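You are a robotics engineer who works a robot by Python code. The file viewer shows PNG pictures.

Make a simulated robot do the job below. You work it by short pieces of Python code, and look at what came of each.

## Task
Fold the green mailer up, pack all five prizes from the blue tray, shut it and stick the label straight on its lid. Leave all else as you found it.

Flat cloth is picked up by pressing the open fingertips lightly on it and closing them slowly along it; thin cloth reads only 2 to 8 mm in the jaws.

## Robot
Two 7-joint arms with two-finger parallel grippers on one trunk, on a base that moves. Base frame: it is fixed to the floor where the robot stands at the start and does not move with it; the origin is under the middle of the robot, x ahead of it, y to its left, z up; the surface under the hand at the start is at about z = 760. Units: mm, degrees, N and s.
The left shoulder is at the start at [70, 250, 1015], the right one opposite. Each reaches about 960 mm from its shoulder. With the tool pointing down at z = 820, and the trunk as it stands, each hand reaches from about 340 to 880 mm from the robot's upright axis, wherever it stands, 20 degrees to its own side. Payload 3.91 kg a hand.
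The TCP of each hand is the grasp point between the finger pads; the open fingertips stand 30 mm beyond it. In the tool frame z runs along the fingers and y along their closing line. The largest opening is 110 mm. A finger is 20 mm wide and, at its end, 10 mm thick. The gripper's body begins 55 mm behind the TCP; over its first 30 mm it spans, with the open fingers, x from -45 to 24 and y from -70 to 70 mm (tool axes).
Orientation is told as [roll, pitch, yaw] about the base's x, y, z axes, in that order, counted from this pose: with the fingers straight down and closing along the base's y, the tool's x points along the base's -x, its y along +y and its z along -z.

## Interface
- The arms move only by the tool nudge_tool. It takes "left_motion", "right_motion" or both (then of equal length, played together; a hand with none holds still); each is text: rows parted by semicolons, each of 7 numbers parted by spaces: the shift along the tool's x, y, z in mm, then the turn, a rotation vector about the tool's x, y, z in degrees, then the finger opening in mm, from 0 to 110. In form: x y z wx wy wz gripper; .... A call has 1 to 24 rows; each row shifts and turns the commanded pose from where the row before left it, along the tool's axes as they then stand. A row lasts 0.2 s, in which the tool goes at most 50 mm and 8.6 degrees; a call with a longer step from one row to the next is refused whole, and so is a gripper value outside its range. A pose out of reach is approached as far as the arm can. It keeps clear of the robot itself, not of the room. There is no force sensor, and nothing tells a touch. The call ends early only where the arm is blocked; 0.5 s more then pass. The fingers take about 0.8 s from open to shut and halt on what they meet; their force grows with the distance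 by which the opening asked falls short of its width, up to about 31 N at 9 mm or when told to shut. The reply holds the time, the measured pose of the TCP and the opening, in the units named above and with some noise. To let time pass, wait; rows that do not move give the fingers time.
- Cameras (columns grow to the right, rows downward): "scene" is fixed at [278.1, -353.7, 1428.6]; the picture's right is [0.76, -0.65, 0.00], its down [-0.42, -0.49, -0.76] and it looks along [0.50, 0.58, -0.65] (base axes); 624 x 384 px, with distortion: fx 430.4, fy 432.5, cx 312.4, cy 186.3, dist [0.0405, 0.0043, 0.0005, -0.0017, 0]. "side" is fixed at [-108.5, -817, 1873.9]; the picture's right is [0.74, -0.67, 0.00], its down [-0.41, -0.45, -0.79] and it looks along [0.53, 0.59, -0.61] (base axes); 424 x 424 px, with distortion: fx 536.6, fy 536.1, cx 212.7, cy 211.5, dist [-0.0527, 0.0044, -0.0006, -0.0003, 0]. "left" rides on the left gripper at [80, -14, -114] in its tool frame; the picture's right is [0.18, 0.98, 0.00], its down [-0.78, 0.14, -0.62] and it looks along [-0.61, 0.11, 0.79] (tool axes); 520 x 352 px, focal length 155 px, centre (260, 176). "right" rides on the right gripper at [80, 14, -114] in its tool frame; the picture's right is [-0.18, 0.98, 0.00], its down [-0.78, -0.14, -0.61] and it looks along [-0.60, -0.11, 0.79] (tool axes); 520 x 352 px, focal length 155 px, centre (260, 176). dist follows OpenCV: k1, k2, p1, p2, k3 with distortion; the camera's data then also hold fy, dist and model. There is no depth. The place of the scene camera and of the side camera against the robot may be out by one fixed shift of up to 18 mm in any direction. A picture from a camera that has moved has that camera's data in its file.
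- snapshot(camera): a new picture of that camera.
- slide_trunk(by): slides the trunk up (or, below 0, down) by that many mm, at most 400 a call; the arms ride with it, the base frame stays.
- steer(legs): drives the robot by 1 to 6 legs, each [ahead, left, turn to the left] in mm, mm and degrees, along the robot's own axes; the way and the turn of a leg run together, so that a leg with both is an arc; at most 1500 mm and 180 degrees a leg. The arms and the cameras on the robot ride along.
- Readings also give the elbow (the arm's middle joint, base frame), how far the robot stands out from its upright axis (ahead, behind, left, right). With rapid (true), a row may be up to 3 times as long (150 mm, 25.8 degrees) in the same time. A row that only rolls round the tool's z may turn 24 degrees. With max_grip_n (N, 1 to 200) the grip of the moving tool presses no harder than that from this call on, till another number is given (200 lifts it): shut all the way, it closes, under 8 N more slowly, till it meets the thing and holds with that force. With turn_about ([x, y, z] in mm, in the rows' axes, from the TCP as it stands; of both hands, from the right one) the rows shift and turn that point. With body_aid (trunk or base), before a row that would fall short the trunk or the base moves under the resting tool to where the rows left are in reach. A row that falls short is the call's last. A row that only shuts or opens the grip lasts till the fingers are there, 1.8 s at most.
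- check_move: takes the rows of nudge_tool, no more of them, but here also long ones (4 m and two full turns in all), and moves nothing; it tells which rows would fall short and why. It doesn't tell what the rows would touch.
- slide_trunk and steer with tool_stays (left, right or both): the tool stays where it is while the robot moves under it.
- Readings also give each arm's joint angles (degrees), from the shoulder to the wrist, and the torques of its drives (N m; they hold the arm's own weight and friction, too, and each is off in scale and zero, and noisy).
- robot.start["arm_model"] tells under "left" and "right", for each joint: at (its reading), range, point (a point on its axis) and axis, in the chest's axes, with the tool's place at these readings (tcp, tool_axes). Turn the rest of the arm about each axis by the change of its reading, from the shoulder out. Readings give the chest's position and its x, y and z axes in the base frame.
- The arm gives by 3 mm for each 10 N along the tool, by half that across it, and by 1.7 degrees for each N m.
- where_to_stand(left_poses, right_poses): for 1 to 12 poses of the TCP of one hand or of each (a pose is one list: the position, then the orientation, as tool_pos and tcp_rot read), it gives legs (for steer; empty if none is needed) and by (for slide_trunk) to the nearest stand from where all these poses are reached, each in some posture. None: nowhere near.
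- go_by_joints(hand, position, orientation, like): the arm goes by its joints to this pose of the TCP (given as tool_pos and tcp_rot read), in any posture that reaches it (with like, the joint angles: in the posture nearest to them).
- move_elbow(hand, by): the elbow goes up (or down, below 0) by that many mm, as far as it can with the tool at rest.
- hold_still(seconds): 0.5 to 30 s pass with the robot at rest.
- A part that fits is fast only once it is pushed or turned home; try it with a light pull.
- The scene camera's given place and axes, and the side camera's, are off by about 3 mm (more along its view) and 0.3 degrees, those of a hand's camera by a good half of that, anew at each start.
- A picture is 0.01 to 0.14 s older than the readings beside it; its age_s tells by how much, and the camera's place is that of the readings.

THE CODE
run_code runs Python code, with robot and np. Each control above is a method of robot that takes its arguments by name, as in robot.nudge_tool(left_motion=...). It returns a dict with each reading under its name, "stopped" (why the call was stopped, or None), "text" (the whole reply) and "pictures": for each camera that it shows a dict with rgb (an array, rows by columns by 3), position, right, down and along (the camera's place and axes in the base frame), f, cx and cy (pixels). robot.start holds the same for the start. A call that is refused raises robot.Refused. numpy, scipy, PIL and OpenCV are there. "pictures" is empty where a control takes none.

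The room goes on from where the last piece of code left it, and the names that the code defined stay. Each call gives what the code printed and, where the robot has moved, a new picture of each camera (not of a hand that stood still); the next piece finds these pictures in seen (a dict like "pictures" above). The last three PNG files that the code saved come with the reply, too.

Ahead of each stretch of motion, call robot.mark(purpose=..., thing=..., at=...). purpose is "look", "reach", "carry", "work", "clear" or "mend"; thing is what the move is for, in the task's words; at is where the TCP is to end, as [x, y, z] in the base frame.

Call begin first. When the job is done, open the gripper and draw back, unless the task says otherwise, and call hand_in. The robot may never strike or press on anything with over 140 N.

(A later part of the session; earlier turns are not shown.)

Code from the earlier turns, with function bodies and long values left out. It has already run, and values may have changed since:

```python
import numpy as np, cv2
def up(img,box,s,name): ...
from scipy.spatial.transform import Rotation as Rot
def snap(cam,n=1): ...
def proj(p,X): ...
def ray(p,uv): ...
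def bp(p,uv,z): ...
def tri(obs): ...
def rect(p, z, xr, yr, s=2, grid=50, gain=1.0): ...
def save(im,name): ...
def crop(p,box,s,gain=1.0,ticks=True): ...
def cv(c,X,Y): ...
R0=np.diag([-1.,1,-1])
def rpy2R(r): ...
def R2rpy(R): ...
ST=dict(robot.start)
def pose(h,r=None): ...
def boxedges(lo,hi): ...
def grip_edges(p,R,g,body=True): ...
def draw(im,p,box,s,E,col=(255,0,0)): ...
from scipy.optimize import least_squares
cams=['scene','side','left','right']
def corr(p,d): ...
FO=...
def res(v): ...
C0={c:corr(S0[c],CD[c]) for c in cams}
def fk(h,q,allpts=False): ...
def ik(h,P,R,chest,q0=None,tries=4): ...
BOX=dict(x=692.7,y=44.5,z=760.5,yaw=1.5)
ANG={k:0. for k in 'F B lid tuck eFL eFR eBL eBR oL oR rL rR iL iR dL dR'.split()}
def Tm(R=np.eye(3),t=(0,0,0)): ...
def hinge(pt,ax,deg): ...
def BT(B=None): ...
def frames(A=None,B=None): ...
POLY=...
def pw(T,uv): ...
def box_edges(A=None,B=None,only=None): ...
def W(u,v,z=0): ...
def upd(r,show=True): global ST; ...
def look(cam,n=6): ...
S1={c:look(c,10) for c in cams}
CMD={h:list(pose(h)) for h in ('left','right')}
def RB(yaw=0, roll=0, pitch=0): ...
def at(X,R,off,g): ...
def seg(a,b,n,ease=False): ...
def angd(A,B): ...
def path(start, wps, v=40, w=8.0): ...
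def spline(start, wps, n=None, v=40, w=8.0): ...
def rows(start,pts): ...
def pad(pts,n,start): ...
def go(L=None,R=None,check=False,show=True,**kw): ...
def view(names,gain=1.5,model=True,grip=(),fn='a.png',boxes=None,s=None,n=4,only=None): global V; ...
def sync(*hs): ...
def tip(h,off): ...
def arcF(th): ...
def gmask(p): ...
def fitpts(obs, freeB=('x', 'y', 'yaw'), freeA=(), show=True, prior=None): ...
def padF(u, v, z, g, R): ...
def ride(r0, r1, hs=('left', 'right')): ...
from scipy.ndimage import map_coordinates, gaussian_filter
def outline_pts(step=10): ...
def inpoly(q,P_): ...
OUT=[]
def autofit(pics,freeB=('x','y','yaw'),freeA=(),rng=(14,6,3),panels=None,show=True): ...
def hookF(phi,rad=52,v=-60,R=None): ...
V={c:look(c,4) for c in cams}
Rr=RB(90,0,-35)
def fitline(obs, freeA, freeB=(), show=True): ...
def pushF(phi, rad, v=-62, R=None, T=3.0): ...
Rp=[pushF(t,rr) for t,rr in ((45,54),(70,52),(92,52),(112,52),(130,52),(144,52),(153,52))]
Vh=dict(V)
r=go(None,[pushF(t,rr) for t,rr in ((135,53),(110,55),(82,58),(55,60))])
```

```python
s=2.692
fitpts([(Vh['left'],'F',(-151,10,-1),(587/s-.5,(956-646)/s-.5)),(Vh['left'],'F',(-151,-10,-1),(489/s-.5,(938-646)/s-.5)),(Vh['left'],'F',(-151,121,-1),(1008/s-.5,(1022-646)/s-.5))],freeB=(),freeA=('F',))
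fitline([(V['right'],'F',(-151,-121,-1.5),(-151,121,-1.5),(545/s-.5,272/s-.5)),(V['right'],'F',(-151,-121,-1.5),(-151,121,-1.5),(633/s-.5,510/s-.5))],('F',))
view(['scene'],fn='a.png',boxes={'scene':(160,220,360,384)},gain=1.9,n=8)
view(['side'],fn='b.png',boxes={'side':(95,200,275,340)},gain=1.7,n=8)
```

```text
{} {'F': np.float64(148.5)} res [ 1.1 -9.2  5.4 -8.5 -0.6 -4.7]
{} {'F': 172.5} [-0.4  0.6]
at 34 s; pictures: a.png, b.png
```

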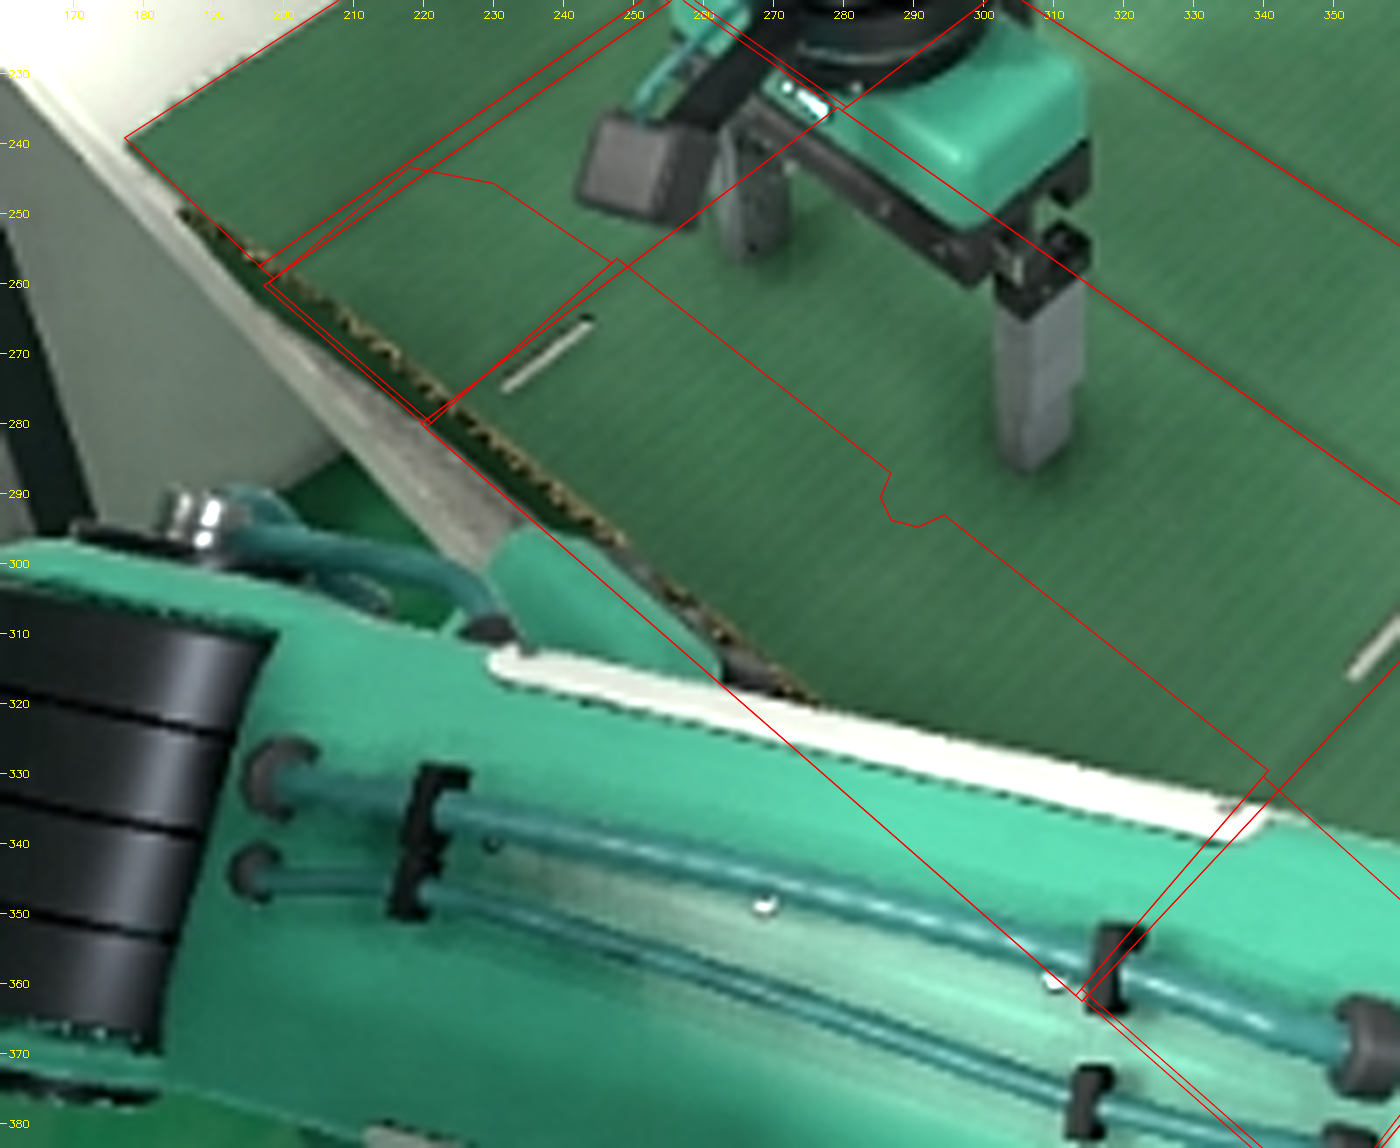

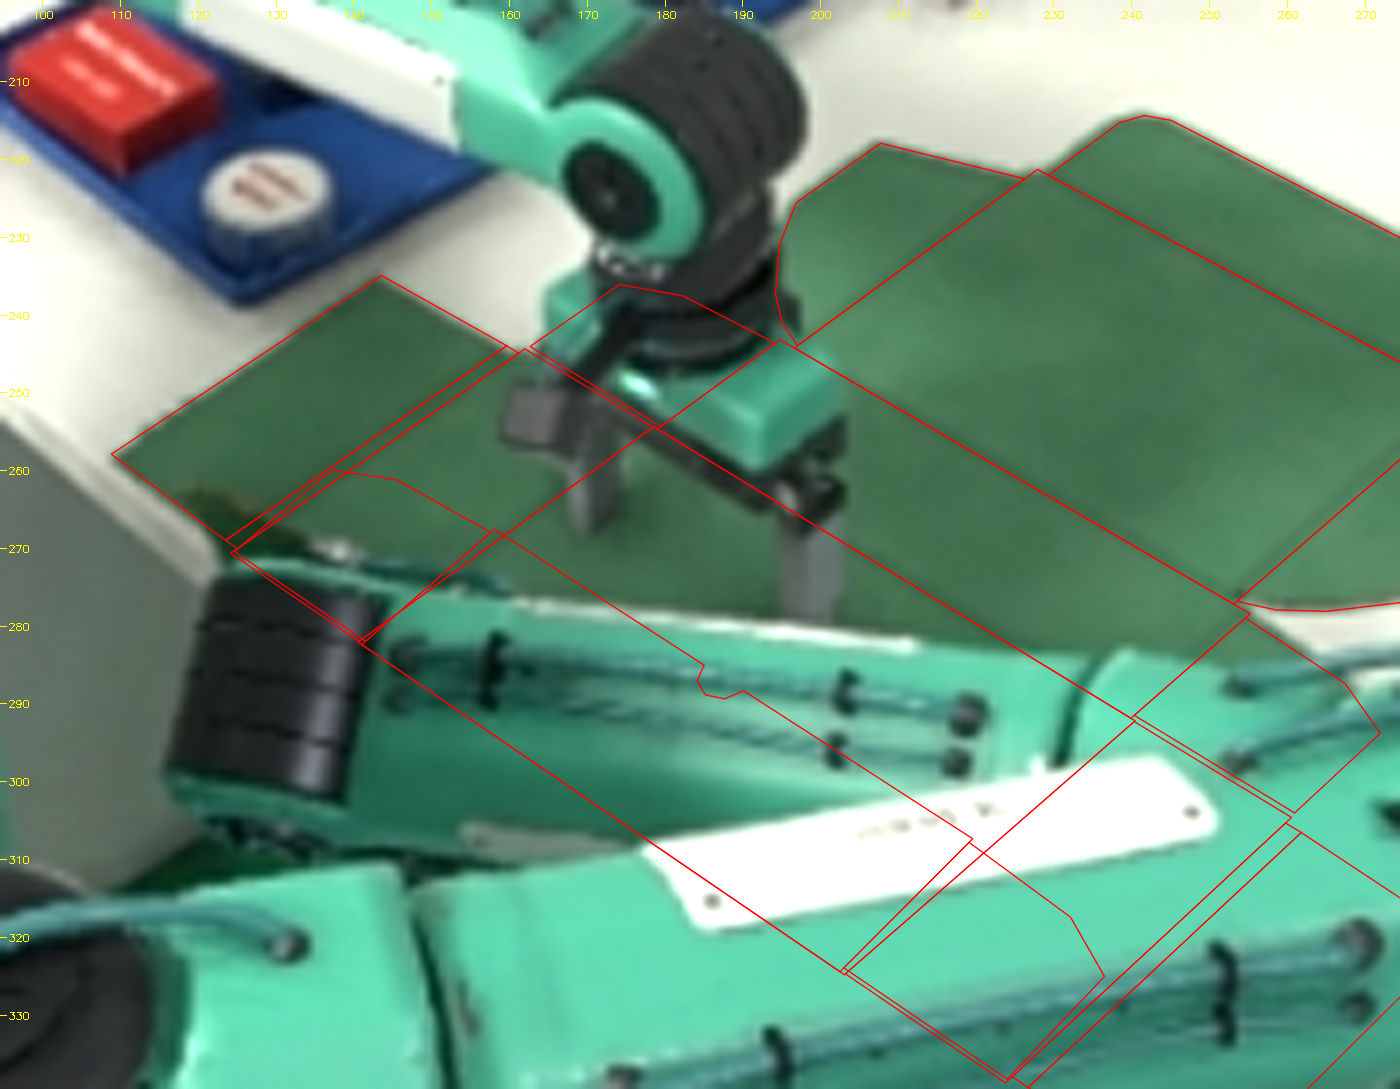

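```python
ANG['F']=80
fitline([(V['right'],'F',(-151,-121,-1.5),(-151,121,-1.5),(545/s-.5,272/s-.5)),(V['right'],'F',(-151,-121,-1.5),(-151,121,-1.5),(633/s-.5,510/s-.5))],('F',))
fitline([(V['scene'],'F',(-151,-121,-1.5),(-151,121,-1.5),(160+620/7-.5,220+540/7-.5)),(V['scene'],'F',(-151,-121,-1.5),(-151,121,-1.5),(160+440/7-.5,220+395/7-.5))],('F',))
V={c:look(c,6) for c in cams}
flat=['iL','iR','eBL','eBR','dL','dR','tuck']
B_=dict(BOX)
for z in (761.5,762.5):
    BOX['z']=z
    for cs in (['scene'],['side'],['left'],['right']):
        OUT_=OUT; OUT=[o for o in OUT_ if o[4] and o[0] in flat]
        try: print(z,cs,end=' '); autofit([V[c] for c in cs],rng=(6,3))
        finally: OUT=OUT_
        BOX.update({k:B_[k] for k in ('x','y','yaw')})
BOX['z']=761.5
b=(0,0,520,240); save(draw(crop(V['left'],b,3,2),V['left'],b,3,box_edges()),'a.png')
```

```text
{} {'F': 78.5} [-0.4  0.6]
{} {'F': 77.0} [ 0.4 -0.4]
761.5 ['scene'] 131 pts {'x': 580.3, 'y': 41.9, 'yaw': 7.4} {} med res 0.2
761.5 ['side'] 122 pts {'x': 580.1, 'y': 41.1, 'yaw': 7.4} {} med res 0.22
761.5 ['left'] 54 pts {'x': 581.3, 'y': 44.0, 'yaw': 7.1} {} med res 0.72
761.5 ['right'] 93 pts {'x': 586.1, 'y': 42.6, 'yaw': 7.5} {} med res 0.23
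762.5 ['scene'] 131 pts {'x': 579.6, 'y': 41.2, 'yaw': 7.4} {} med res 0.23
762.5 ['side'] 121 pts {'x': 579.4, 'y': 40.2, 'yaw': 7.4} {} med res 0.17
762.5 ['left'] 54 pts {'x': 581.8, 'y': 43.5, 'yaw': 7.2} {} med res 0.34
762.5 ['right'] 94 pts {'x': 583.9, 'y': 42.8, 'yaw': 7.4} {} med res 0.25
at 34 s; pictures: a.png
```

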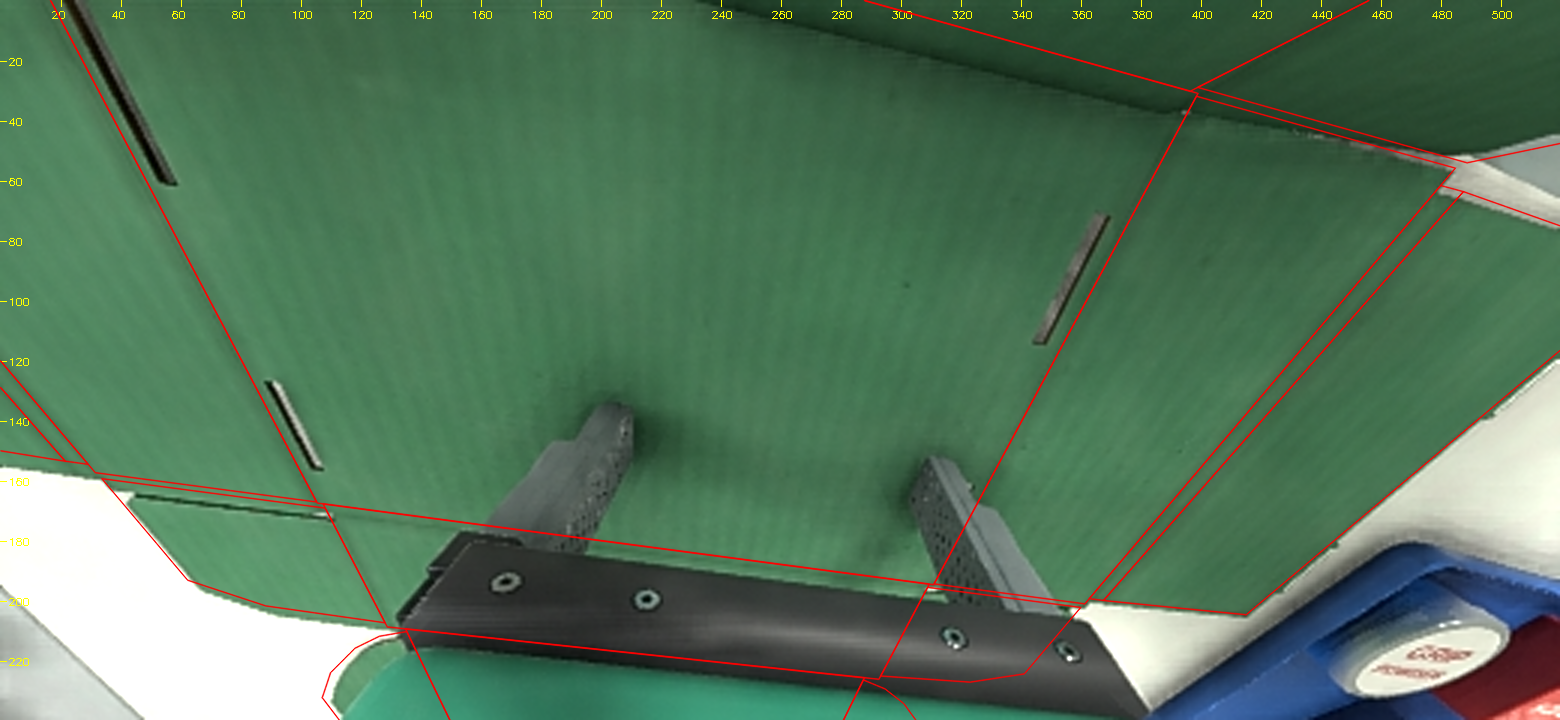

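```python
def camA(p): return np.array([p['right'],p['down'],p['along']]).T
def corr_c(p,d):
    A=camA(p); return corr(p,np.r_[A@d[:3],A@d[3:]])
def measure(p,T,R_,panels):
    g=gaussian_filter(gmask(p),0.5); H_,W_=g.shape; M=[]; L_=np.asarray(p['rgb']).mean(-1); RB_=np.asarray(p['rgb'])[...,2]-np.asarray(p['rgb'])[...,0]
    for k,q,t,n,free in OUT:
        if not free or k not in panels: continue
        X=pw(T[k],q); nw=T[k][:3,:3]@np.r_[n,0]; up_=T[k][:3,2]@(p['position']-X)>0; face=nw@(p['position']-X)>0
        zz=-3. if (face==up_) else 0.
        a=proj(p,pw(T[k],np.r_[q,zz]))
        if not(3<a[0]<W_-4 and 3<a[1]<H_-4): continue
        tt=proj(p,pw(T[k],np.r_[q+t,zz]))-a; nn=proj(p,pw(T[k],np.r_[q+n,zz]))-a
        N=np.array([tt[1],-tt[0]])/np.linalg.norm(tt); N=N*np.sign(N@nn)
        sc=max(np.linalg.norm(tt),0.4); ss=np.arange(-R_*sc-3,R_*sc+3.01,.125); co=[a[1]+ss*N[1],a[0]+ss*N[0]]
        pr=map_coordinates(g,co,order=1,mode='nearest'); lum=map_coordinates(L_,co,order=1,mode='nearest'); rb=map_coordinates(RB_,co,order=1,mode='nearest')
        i=np.arange(20,len(ss)-20); i2=np.maximum(i-32,0)
        ok=(np.maximum(pr[i-20],pr[i2])>.25)&(pr[i+20]<.12)&(lum[i+20]>1.3*lum[i-20])&(rb[i-20]<.45*lum[i-20])
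        if not ok.any(): continue
        d=(lum[i+4]-lum[i-4])*ok; j=i[np.argmax(d)]
        M.append((k,np.r_[q,zz],a+ss[j]*N,N))
    return M
allp=list(POLY); P0_=dict(x=692.7,y=44.5,z=761.,yaw=1.5); A0={k:0. for k in ANG}
P2_=dict(x=580.,y=42.,z=761.5,yaw=7.4)
sets=[(C0,0,allp),(S1,0,allp),(V,1,flat)]
MM=[]
for Cs,pi,pan in sets:
    for c in cams:
        T=frames(A0,dict([P0_,P2_][pi],z=762.5)); m=measure(Cs[c],T,6,pan)
        if m: MM.append((Cs[c],c,pi,np.array([x[1] for x in m]),np.array([x[2] for x in m]),np.array([x[3] for x in m])))
def res2(v):
    D=v[:24].reshape(4,6); r=list((D[:,:3]/3).ravel())+list((D[:,3:]/.4).ravel())
    PS=[dict(x=v[24],y=v[25],yaw=v[26],z=762.8),dict(x=v[27],y=v[28],yaw=v[29],z=762.8)]
    for j,(p,c,pi,q,px,N) in enumerate(MM):
        pc=corr_c(p,D[cams.index(c)])
        if c in('left','right'): pc['position']=pc['position']+v[30+3*j:33+3*j]
        r+=list(v[30+3*j:33+3*j]/.5)
        X=(BT(PS[pi])@np.c_[q,np.ones(len(q))].T).T[:,:3]
        r+=list(((proj(pc,X)-px)*N).sum(1)/1.0)
    for c,X,uv in FO: r+=list((proj(corr_c(C0[c],D[cams.index(c)]),X)-uv)/.6)
    return np.array(r)
v0=np.r_[np.zeros(24),692.7,44.5,1.5,580,42,7.4,np.zeros(3*len(MM))]
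sol=least_squares(res2,v0,loss='cauchy'); v=sol.x
print(v[:24].reshape(4,6).round(2),v[24:30].round(1),np.median(abs(sol.fun)),v[30:].reshape(-1,3).round(1))
CD2={c:v[6*i:6*i+6].copy() for i,c in enumerate(cams)}
look0=look
def look(cam,n=6): return corr_c(look0(cam,n),CD2[cam])
S1c={c:corr_c(S1[c],CD2[c]) for c in cams}; C0c={c:corr_c(C0[c],CD2[c]) for c in cams}
BOX.update(x=v[27],y=v[28],yaw=v[29],z=762.8)
view(['right','left'])
```

```text
[[ 1.48  1.51 -1.04  0.22 -0.1  -0.11]
 [ 0.16  1.84  0.72  0.13 -0.01 -0.05]
 [ 0.94  0.13 -0.88 -0.01 -0.13 -0.25]
 [ 0.27 -0.93 -1.2  -0.33  0.12 -0.  ]] [693.7  45.3   1.7 581.9  43.1   7.5] 0.16531885061587742 [[-0.  -0.   0. ]
 [ 0.   0.  -0. ]
 [ 0.3  0.2  0.3]
 [ 0.1  0.2  0.3]
 [ 0.  -0.  -0. ]
 [-0.  -0.  -0. ]
 [-0.5 -0.6 -0. ]
 [-0.1 -0.2 -0.5]
 [-0.   0.  -0. ]
 [-0.  -0.   0. ]
 [-0.3  1.  -0.3]
 [-0.1 -0.3 -0. ]]
at 34 s; pictures: a.png
```

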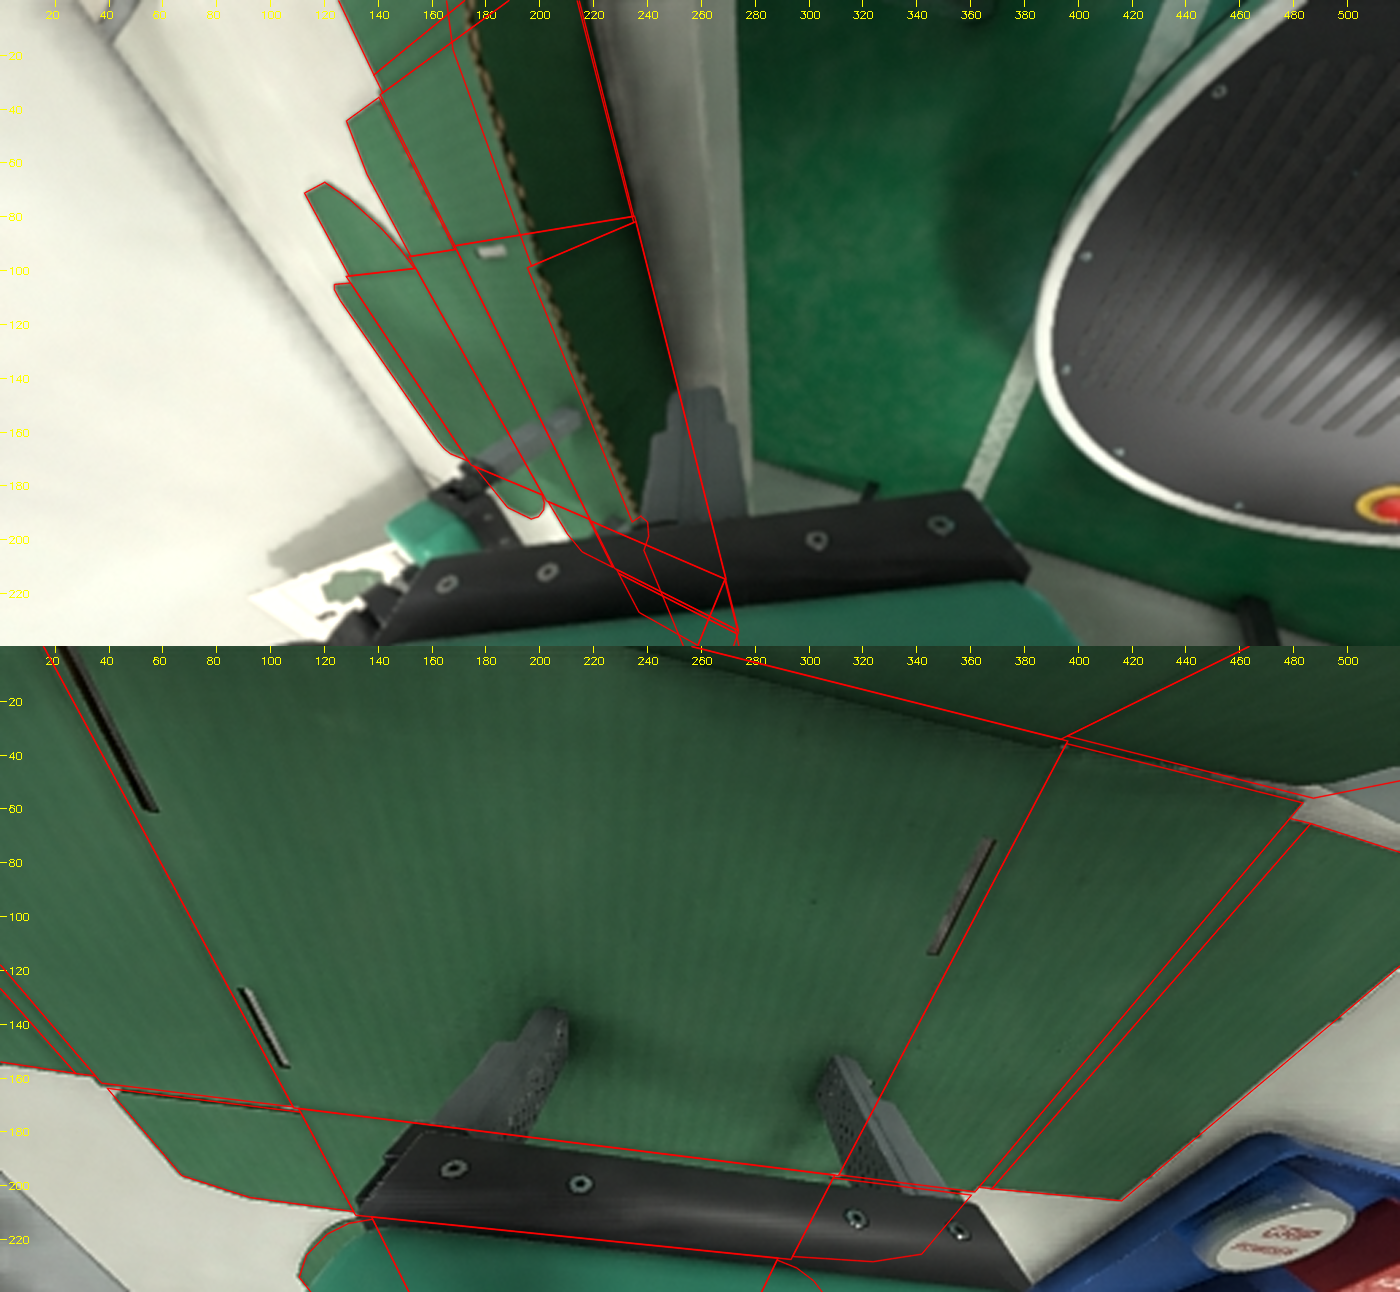

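```python
_h=hinge
def frames(A=None,B=None):
    A=A or ANG; T0=BT(B); T={'floor':T0}; z=-1.5
    T['F']=T0@_h((-80,0,z),(0,1,0),A['F']); T['B']=T0@_h((80,0,z),(0,-1,0),A['B'])
    T['lid']=T['B']@_h((152,0,z),(0,-1,0),A['lid']); T['tuck']=T['lid']@_h((306.5,0,z),(0,-1,0),A['tuck'])
    for n,s in (('L',1),('R',-1)):
        T['eF'+n]=T['F']@_h((0,s*121,z),(s,0,0),A['eF'+n]); T['eB'+n]=T['B']@_h((0,s*121,z),(s,0,0),A['eB'+n])
        T['o'+n]=T0@_h((0,s*123,z),(s,0,0),A['o'+n]); T['r'+n]=T['o'+n]@_h((0,s*195.5,z),(s,0,0),A['r'+n]); T['i'+n]=T['r'+n]@_h((0,s*202.5,z),(s,0,0),A['i'+n])
        T['d'+n]=T['lid']@_h((0,s*113,z),(s,0,0),A['d'+n])
    return T
def boxpts(lo,hi,st=6):
    ax=[np.linspace(a,b,max(2,int(np.ceil(abs(b-a)/st))+1)) for a,b in zip(lo,hi)]
    G=np.stack(np.meshgrid(*ax,indexing='ij'),-1); m=np.zeros(G.shape[:3],bool); m[[0,-1]]=True;m[:,[0,-1]]=True;m[:,:,[0,-1]]=True
    return G[m]
def sph(c,r,n=200):
    i=np.arange(n)+.5; ph=np.arccos(1-2*i/n); th=np.pi*(1+5**.5)*i
    return np.array(c)+r*np.c_[np.cos(th)*np.sin(ph),np.sin(th)*np.sin(ph),np.cos(ph)]
_cyl=np.array([[43*np.cos(a),43*np.sin(a),z] for a in np.linspace(0,6.28,32) for z in np.arange(-160,-99,10)])
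def gparts(h,g):
    sy=-15 if h=='left' else 15; D={}
    for nm,s in (('f+',1),('f-',-1)):
        D[nm]=np.vstack([boxpts((-10,s*g/2,5),(10,s*(g/2+10),30),4),boxpts((-10,s*g/2,-48),(10,s*(g/2+15),5),5),boxpts((-11,s*g/2,-68),(11,s*(g/2+17),-48))])
    D['body']=np.vstack([boxpts((-25,-57,-100),(25,57,-55),8),boxpts((-45,-28,-112),(-24,28,-58),8)])
    D['wrist']=np.vstack([_cyl,sph((0,0,-190),58,350)])
    D['cam']=np.vstack([sph((89,sy,-126),26,120),boxpts((40,sy-8,-135),(75,sy+8,-120),10)])
    return D
def segd(Q,a,b):
    t=np.clip((Q-a)@(b-a)/((b-a)@(b-a)),0,1); return np.linalg.norm(Q-a-t[:,None]*(b-a),axis=1)
def inside(Q,P_):
    c=np.zeros(len(Q),bool)
    for i in range(len(P_)):
        (x1,y1),(x2,y2)=P_[i],P_[i-1]
        if y1!=y2: c^=((y1>Q[:,1])!=(y2>Q[:,1]))&(Q[:,0]<(x2-x1)*(Q[:,1]-y1)/(y2-y1)+x1)
    return c
def pdist(X,T,k):
    L=(X-T[:3,3])@T[:3,:3]; P_=np.array(POLY[k],float)
    d2=np.min([segd(L[:,:2],P_[i],P_[i-1]) for i in range(len(P_))],0); d2[inside(L[:,:2],POLY[k])]=0
    return np.hypot(d2,L[:,2]+1.5)-1.5
OBST={'tray':((560,340,760),(915,585,782)),'prizes':((580,355,760),(900,570,805)),'stand':((625,590,760),(800,740,860)),'card':((915,300,760),(1100,735,1080)),'card2':((940,-700,760),(1100,-222,1080)),'wall':((0,735,0),(1200,800,2000)),'back':((1100,-900,0),(1200,800,2000)),'rings':((740,-420,760),(945,-240,800)),'peg':((620,-420,760),(680,-360,815))}
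def odist(X):
    out={}
    e=478-0.0265*X[:,1]; e=np.where(X[:,1]<-228,442,e); dx=np.maximum(e-X[:,0],0); dz=np.maximum(np.maximum(X[:,2]-760,700-X[:,2]),0)
    d=np.hypot(dx,dz); d=np.where(d==0,X[:,2]-760,d); out['table']=d.min()
    for k,(lo,hi) in OBST.items(): out[k]=np.linalg.norm(np.maximum(np.maximum(np.array(lo)-X,X-np.array(hi)),0),axis=1).min()
    return out
from scipy.spatial import cKDTree
def clear(h,P,A=None,B=None,other=None,thr=12,skip=()):
    T=frames(A,B); out=[]
    if other is not None:
        ho='left' if h=='right' else 'right'; tr=cKDTree(np.vstack(list(gparts(ho,other[2]).values()))@other[1].T+other[0])
    for nm,pts in gparts(h,P[2]).items():
        X=pts@P[1].T+P[0]; ds={k:pdist(X,T[k],k).min() for k in POLY if k not in skip}; ds.update(odist(X))
        if other is not None: ds['hand']=tr.query(X)[0].min()
        out+=['%s-%s %.0f'%(nm,k,d) for k,d in ds.items() if d<thr]
    return ', '.join(out)
fitline([(V['right'],'F',(-151,-121,-1.5),(-151,121,-1.5),(545/2.692-.5,272/2.692-.5)),(V['right'],'F',(-151,-121,-1.5),(-151,121,-1.5),(633/2.692-.5,510/2.692-.5))],('F',))
Rg=RB(90,0,-(90-ANG['F'])); TF=frames()['F']
def onF(rad,g,v=-45,n=0): return [pw(TF,(-80-rad,v,-1.5+n)),Rg,g]
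G0=onF(52,26)
Rp=spline(CMD['right'],[[CMD['right'][0]+[-6,3,28],RB(90,0,-26),14],onF(113,30,n=-6),onF(100,32),G0],n=9)
NB=dict(BOX,x=515.,y=45.,yaw=1.5)
def holdL(B,z,g=110):
    R=Rot.from_euler('z',B['yaw'],degrees=True).as_matrix()@Rot.from_euler('x',-15,degrees=True).as_matrix()@Rot.from_euler('z',-90,degrees=True).as_matrix()@R0
    return at(pw(BT(B),(-2,228,z)),R,(10,0,30),g)
HL=holdL(NB,22)
Lp=spline(CMD['left'],[[CMD['left'][0]+[0,5,40],CMD['left'][1],102],[HL[0]+[30,-45,35],RB(-60,-8),108],HL],n=14)
for i,(a,b) in enumerate(zip(Lp,pad(Rp,14,None))): print(i,clear('left',a,other=b,thr=8),'|',clear('right',b,thr=8))
go(Lp,Rp,check=True)
```

```text
{} {'F': 74.2} [-0.8  1. ]
0  | 
1  | 
2  | 
3  | 
4  | 
5  | 
6  | 
7  | 
8  | 
9 f--eFL 7 | 
10 f--eFL 1 | 
11 f--eFL -1 | 
12  | 
13  | 
14 rows: every row is in reach
at 34 s; pictures: scene, side
```

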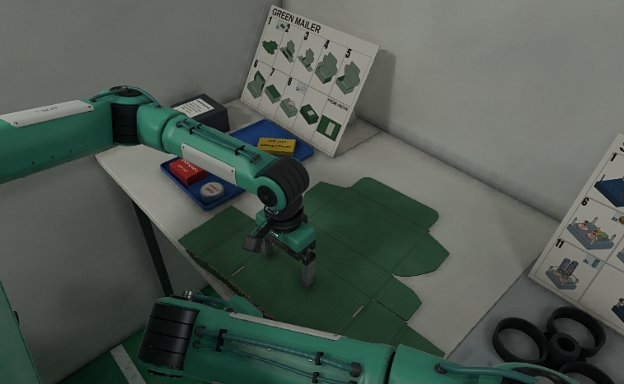

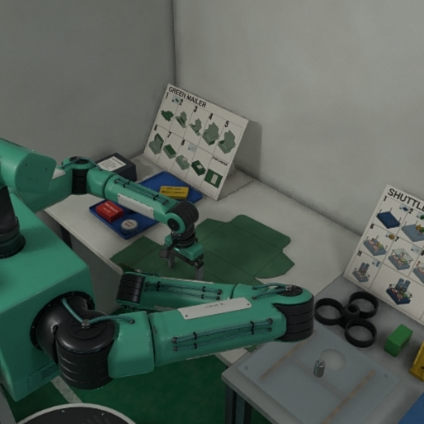

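```python
Lp=spline(CMD['left'],[[CMD['left'][0]+[0,8,42],CMD['left'][1],102],[HL[0]+[35,-22,48],RB(-62,-10),108],HL],n=14)
for i,(a,b) in enumerate(zip(Lp,pad(Rp,14,None))): 
    c=clear('left',a,other=b,thr=8)
    if c: print(i,c)
robot.mark(purpose='reach',thing='green mailer: front wall',at=list(G0[0].round(0)))
Rp2=pad(Rp,9,None)+[onF(52,15),onF(52,0),onF(52,0),onF(52,0),onF(52,0)]
r=go(Lp,Rp2)
V={c:look(c,4) for c in cams}
view(['right','left'])
```

```text
t 38.1 stopped None
 l [506.5, 270.6, 816.1] [0.0, -15.2, -88.6] g108.7 q[70, 64, -83, 126, 83, -72, -27] err [-0.6 -0.4 -0.3] [-0.2 -0.  -0.1]
 r [493.8, -14.9, 809.4] [-15.6, 0.1, 97.5] g2.5 q[85, 28, -104, 128, 61, -82, 6] err [-0.6 -1.1 -1.9] [-0.1  0.2 -0. ]
at 38 s; pictures: scene, right, left, side, a.png
```

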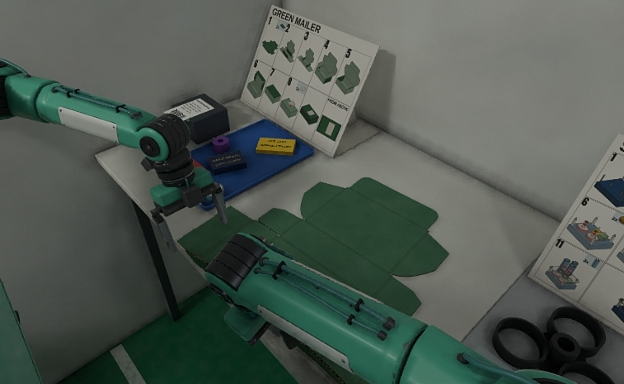

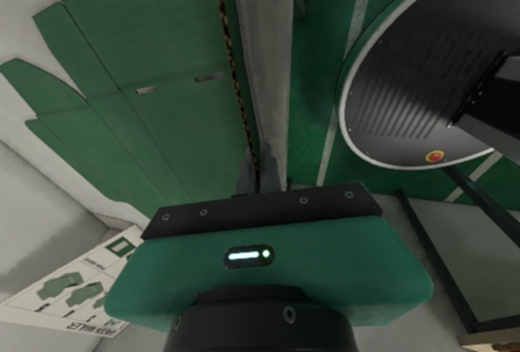

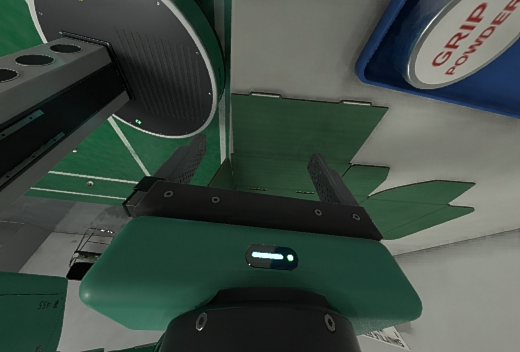

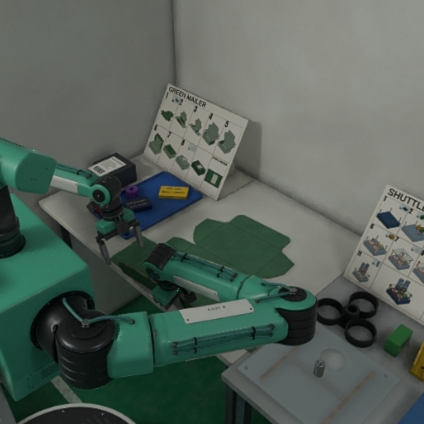

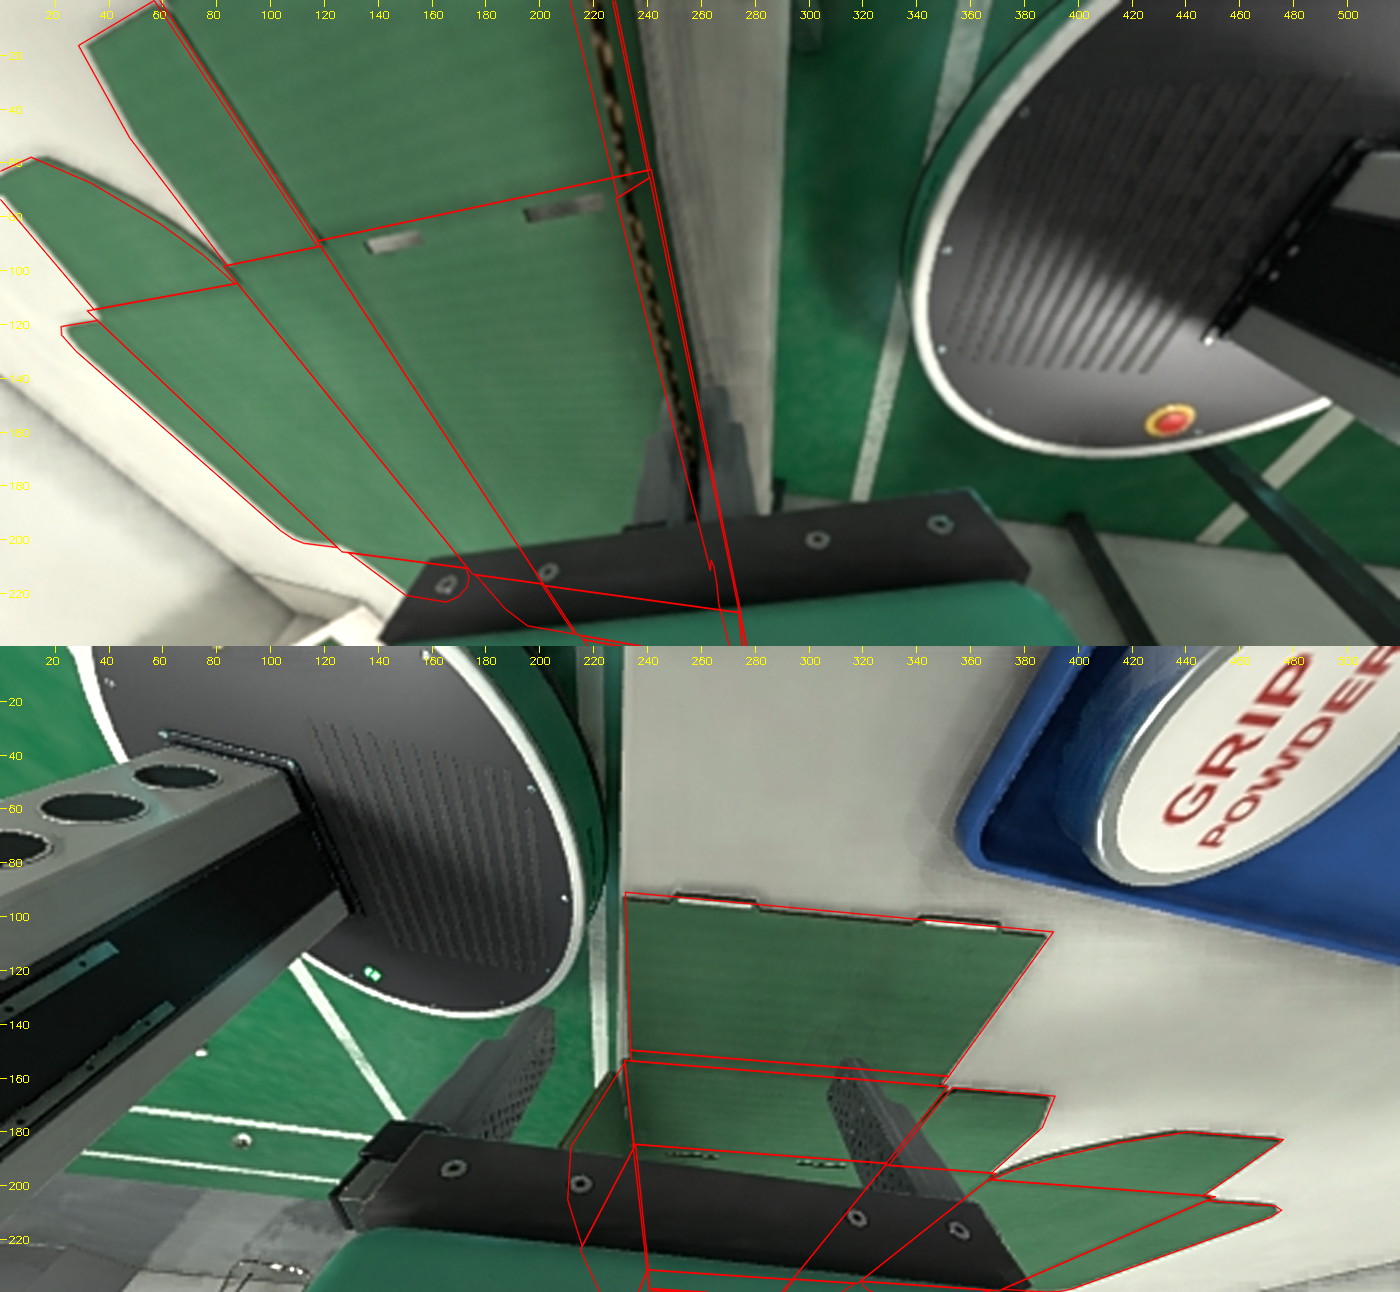

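```python
def fitflat(pics,panels,rng=(10,5),freeB=('x','y','yaw'),freeA=(),show=True):
    for R_ in rng:
        T=frames(); Ms=[(p,measure(p,T,R_,panels)) for p in pics]
        def f(v):
            B=dict(BOX);A=dict(ANG)
            for k,x in zip(freeB,v): B[k]=x
            for k,x in zip(freeA,v[len(freeB):]): A[k]=x
            T=frames(A,B); r=[]
            for p,m in Ms:
                if m: r.append(((proj(p,np.array([pw(T[k],q) for k,q,_,_ in m]))-np.array([x[2] for x in m]))*np.array([x[3] for x in m])).sum(1))
            return np.r_[np.concatenate(r),(v-v0)*.05]
        v0=np.array([BOX.get(k,0) for k in freeB]+[ANG[k] for k in freeA],float)
        s=least_squares(f,v0,loss='cauchy',f_scale=max(1,R_/4))
        for k,x in zip(freeB,s.x): BOX[k]=float(x)
        for k,x in zip(freeA,s.x[len(freeB):]): ANG[k]=float(x)
    if show: print([len(m) for p,m in Ms],{k:round(BOX[k],1) for k in freeB},{k:round(ANG[k],1) for k in freeA},'med',np.median(np.abs(s.fun)).round(2))
V={c:look(c,3) for c in cams}; fitflat(list(V.values()),flat)
M=BT(NB)@np.linalg.inv(BT())
G1=[(M@np.r_[CMD['right'][0],1])[:3]+[0,0,1],M[:3,:3]@CMD['right'][1],0]
robot.mark(purpose='work',thing='green mailer: square it at the table edge',at=list(G1[0].round(0)))
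r=go(None,seg(CMD['right'],G1,5,ease=True))
BOX.update(NB)
V={c:look(c,3) for c in cams}; fitflat(list(V.values()),flat)
view(['right','left'])
```

```text
[136, 124, 98, 75] {'x': 580.0, 'y': 42.8, 'yaw': 7.5} {} med 0.39
t 39.6 stopped None
 l [506.8, 270.4, 816.2] [0.0, -15.2, -88.6] g108.7 q[70, 64, -83, 126, 83, -73, -27] err [-0.3 -0.6 -0.2] [-0.2 -0.  -0.1]
 r [425.5, -3.5, 812.9] [-15.9, 0.0, 91.7] g2.5 q[83, 22, -104, 136, 59, -90, 24] err [ 1.5 -1.2  0.6] [ 0.  -0.   0.2]
[125, 124, 73, 82] {'x': 515.8, 'y': 45.4, 'yaw': 1.4} {} med 0.45
at 40 s; pictures: scene, right, side, a.png
```

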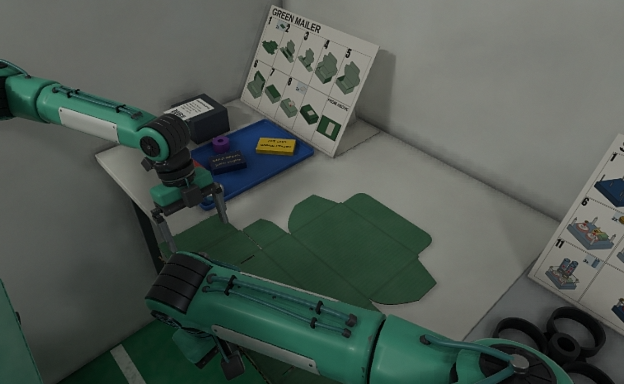

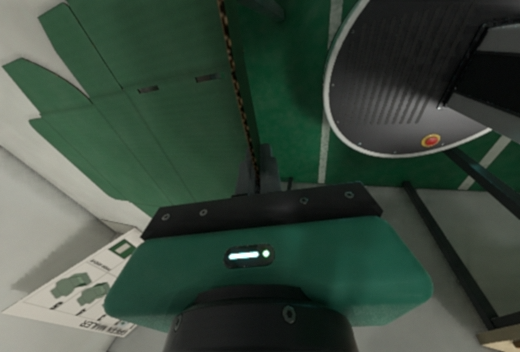

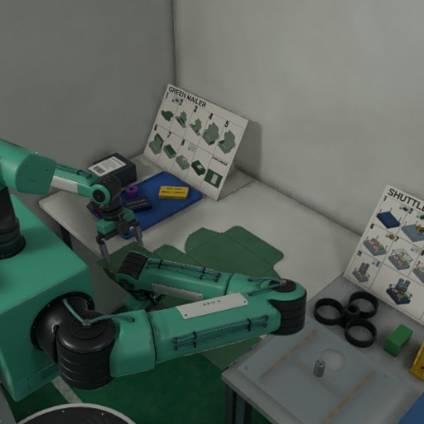

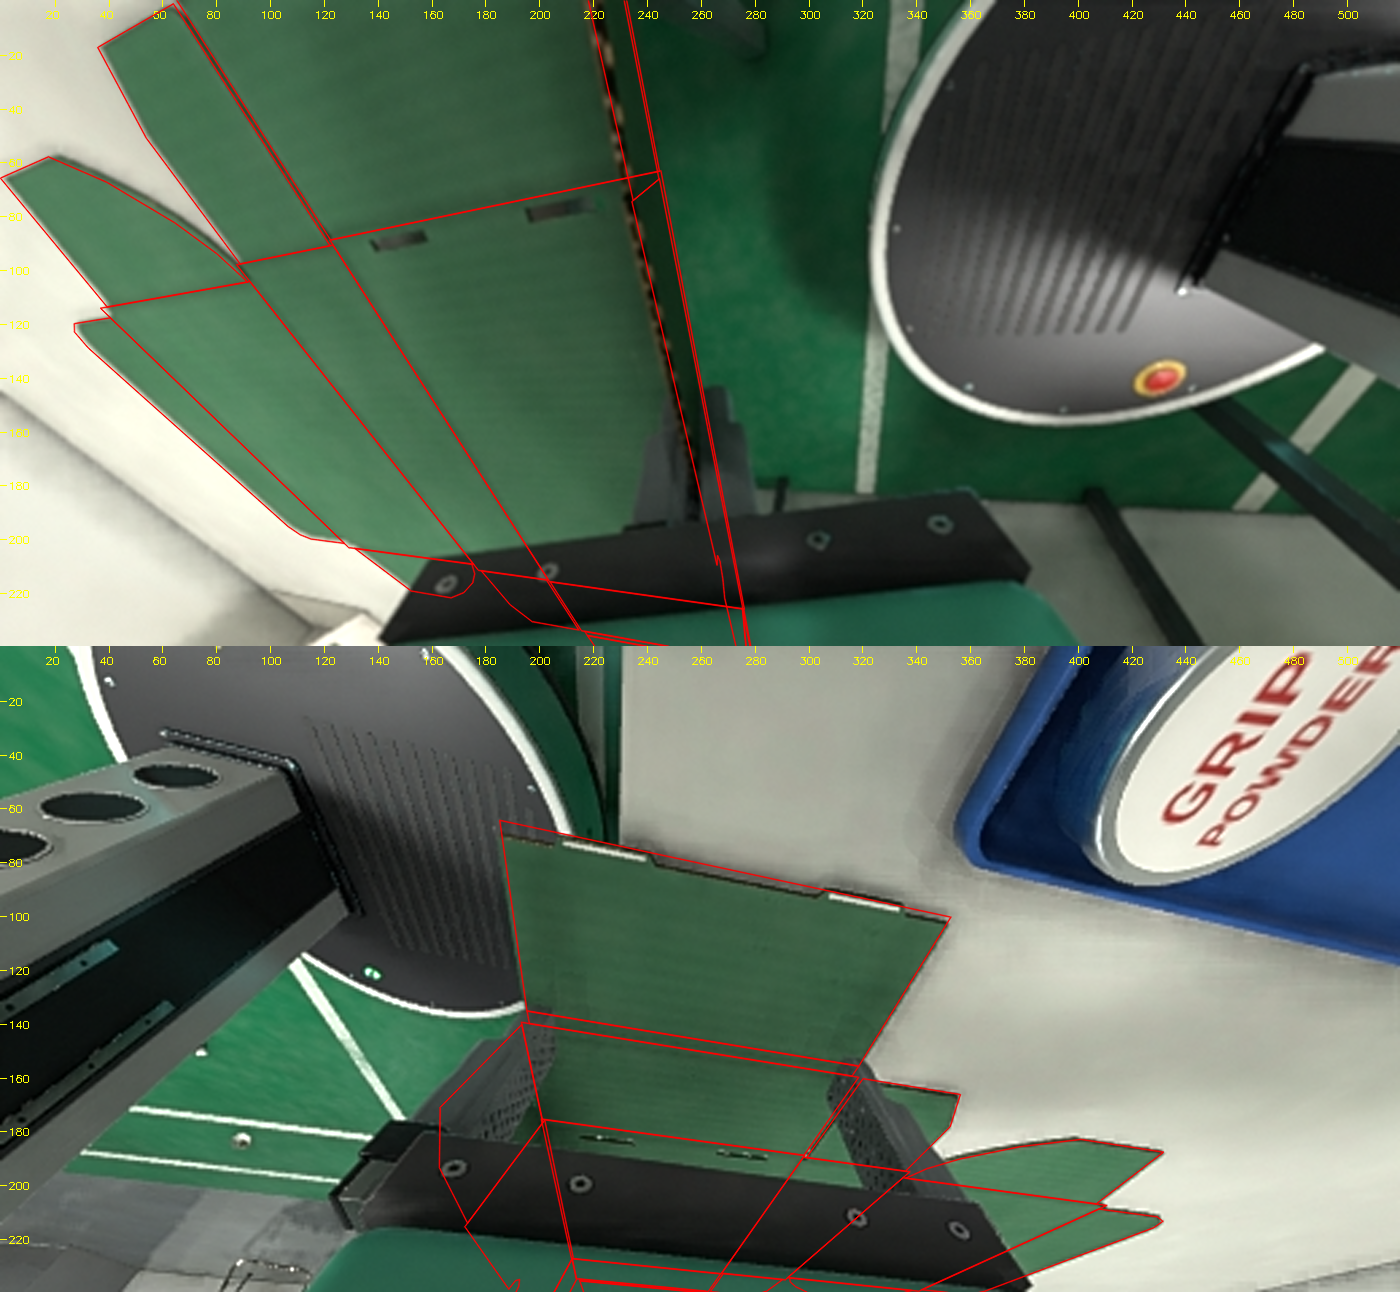

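```python
def Rdir(d,c):
    Rb=Rot.from_euler('z',BOX['yaw'],degrees=True).as_matrix()
    z=np.array(d,float); z/=np.linalg.norm(z); x=np.array(c,float); x=x-z*(x@z); x/=np.linalg.norm(x)
    return Rb@np.c_[x,np.cross(z,x),z]
TIPC=np.array([(x,y,30) for x in (-10,10) for y in (-10,10)],float)
def onpanel(T,u,v,R,g=0,gap=0,side=-1,offs=None):
    # closed fingertips touch the outer (side -1) or inner (+1) face of a panel, tip centre over (u,v)
    offs=TIPC if offs is None else offs
    n=T[:3,2]*(-side); c=pw(T,(u,v,-3 if side<0 else 0)); mid=R@offs.mean(0); lead=max((offs@R.T)@n)
    return [c-mid-n*(lead-mid@n+gap),R,g]
def lidpose(B,r,v,d,c=(0,0,1),lid=0,gap=0):
    A=dict(ANG,B=B,lid=lid); T=frames(A)['B' if r<72 else 'lid']
    return onpanel(T,80+r,v,Rdir(d,c),gap=gap),A
KP=[(10,255,-85,(0,.79,-.62)),(35,255,-80,(-.2,.85,-.45)),(60,235,-65,(-.5,.8,-.3)),(80,175,-50,(-.6,.72,-.35)),(100,105,-35,(-.6,.6,-.5)),(120,62,-30,(-.5,.5,-.7)),(148,58,-30,(-.3,.35,-.88))]
ch=np.array(ST['chest position'])
HL0=holdL(BOX,0)
for dx in (0,60):
  q=ST['right_joint angles']
  for k in KP:
    P_,A=lidpose(*k); q,e,m=ik('right',P_[0],P_[1],ch+[dx,0,0],q0=q,tries=1)
    print(k[0],P_[0].round(0),q.round(0),round(e,1),round(m),clear('right',P_,A,other=HL0) if dx==0 else '', '|',clear('left',HL0,A) if dx==0 else '')
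```

```text
10 [851. -55. 813.] [ 80.  18. -99.  38. -32.  66. -90.] 0.0 36 f+-tuck -1, f--tuck -1 | f+-rL 8, f+-iL 0, f+-table 3, f--rL 8, f--iL 0
35 [822. -53. 909.] [ 82.  19. -87.  39. -32.  82. -93.] 0.0 33 f+-tuck -1, f--tuck -1 | f+-rL 8, f+-iL 0, f+-table 3, f--rL 8, f--iL 0
60 [744. -38. 966.] [ 83.  22. -87.  50. -23.  94. -95.] 0.0 21 f+-tuck 7, f--lid 7, f--tuck -0 | f+-rL 8, f+-iL 0, f+-table 3, f--rL 8, f--iL 0
80 [659. -23. 942.] [ 82.  29. -89.  71. -26.  88. -94.] 0.0 27 f+-lid 8, f--lid 0, body-dR 12 | f+-rL 8, f+-iL 0, f+-table 3, f--rL 8, f--iL 0
100 [607.  -6. 882.] [ 79.  30. -91.  81. -38.  82. -94.] 0.0 33 f+-lid 7, f--lid 0 | f+-rL 8, f+-iL 0, f+-table 3, f--rL 8, f--iL 0
120 [588.   2. 840.] [ 79.  30. -92.  89. -54.  76. -86.] 0.0 39 f+-B 6, f+-lid 6, f--B 0, f--lid 0 | f+-rL 8, f+-iL 0, f+-table 3, f--rL 8, f--iL 0
148 [560.   6. 824.] [ 81.  31. -93. 101. -74.  71. -67.] 0.0 43 f+-B 4, f+-lid 8, f--B 0, f--lid 2 | f+-rL 8, f+-iL 0, f+-table 3, f--rL 8, f--iL 0
10 [851. -55. 813.] [  81.   29. -100.   61.  -36.   55.  -83.] 0.0 47  | 
35 [822. -53. 909.] [ 80.  30. -86.  62. -34.  72. -87.] 0.0 43  | 
60 [744. -38. 966.] [ 80.  31. -84.  70. -26.  85. -90.] 0.0 30  | 
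80 [659. -23. 942.] [ 78.  35. -85.  86. -29.  81. -89.] 0.0 34  | 
100 [607.  -6. 882.] [ 76.  35. -88.  94. -42.  77. -88.] 0.0 38  | 
120 [588.   2. 840.] [ 76.  35. -90. 101. -58.  72. -79.] 0.0 43  | 
148 [560.   6. 824.] [ 79.  34. -93. 112. -78.  70. -58.] 0.0 32  |
at 40 s; pictures: none, as the robot has not moved
```

```python
Rk=Rdir((0,.79,-.62),(0,0,1))
PRE=at(W(336,-135,14),Rk,(0,0,30),0)
c0=CMD['right']; 
up1=[c0[0]-c0[1][:,2]*62,c0[1],24]
wps=[[c0[0]-c0[1][:,2]*8,c0[1],20],up1,[W(20,-110,140),Rdir((0.1,.2,-1),(-.5,-.85,0)),16],[W(170,-150,135),Rdir((0,.5,-.86),(-1,0.0,0.1)),6],[W(310,-165,90),Rdir((0,.73,-.68),(-.45,0,1)),0],PRE]
Rp=[[c0[0],c0[1],20]]+spline(c0,wps)
q=ST['right_joint angles']
for i,P_ in enumerate(Rp):
    q,e,m=ik('right',P_[0],P_[1],ch,q0=q,tries=1)
    if i%3==0 or i==len(Rp)-1: print(i,P_[0].round(0),q.round(0),round(e,1),clear('right',P_,other=HL0))
allp_=[Rp[i] for i in np.linspace(0,len(Rp)-1,14).astype(int)]+[lidpose(*k)[0] for k in KP]
print(robot.check_move(right_motion=rows(c0,allp_))['text'])
```

```text
0 [424.  -2. 812.] [  89.   21. -108.  135.   62.  -85.   27.] 0.0 f+-F 7, f--F 10
3 [428. -14. 887.] [ 100.   26. -102.  137.   77.  -80.   30.] 0.0 
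6 [534. -63. 903.] [ 92.  42. -93. 124.  86. -76.  20.] 0.0 
9 [595. -81. 902.] [ 87.  43. -87. 112.  94. -75.  27.] 0.0 
12 [645. -93. 900.] [ 82.  43. -82. 101.  99. -74.  38.] 0.0 
15 [ 697. -101.  897.] [ 77.  41. -75.  91. 102. -74.  50.] 0.0 
18 [ 762. -108.  884.] [ 72.  34. -68.  73. 106. -78.  60.] 0.0 
21 [ 819. -112.  861.] [ 69.  26. -60.  55. 105. -80.  70.] 0.0 
24 [ 847. -110.  828.] [ 67.  20. -53.  42. 103. -81.  84.] 0.0 
26 [ 856. -105.  795.] [ 66.  15. -49.  33. 101. -82.  93.] 0.0 f+-table 9, f--table 9
every row is in reach
at 40 s; pictures: scene, side
```

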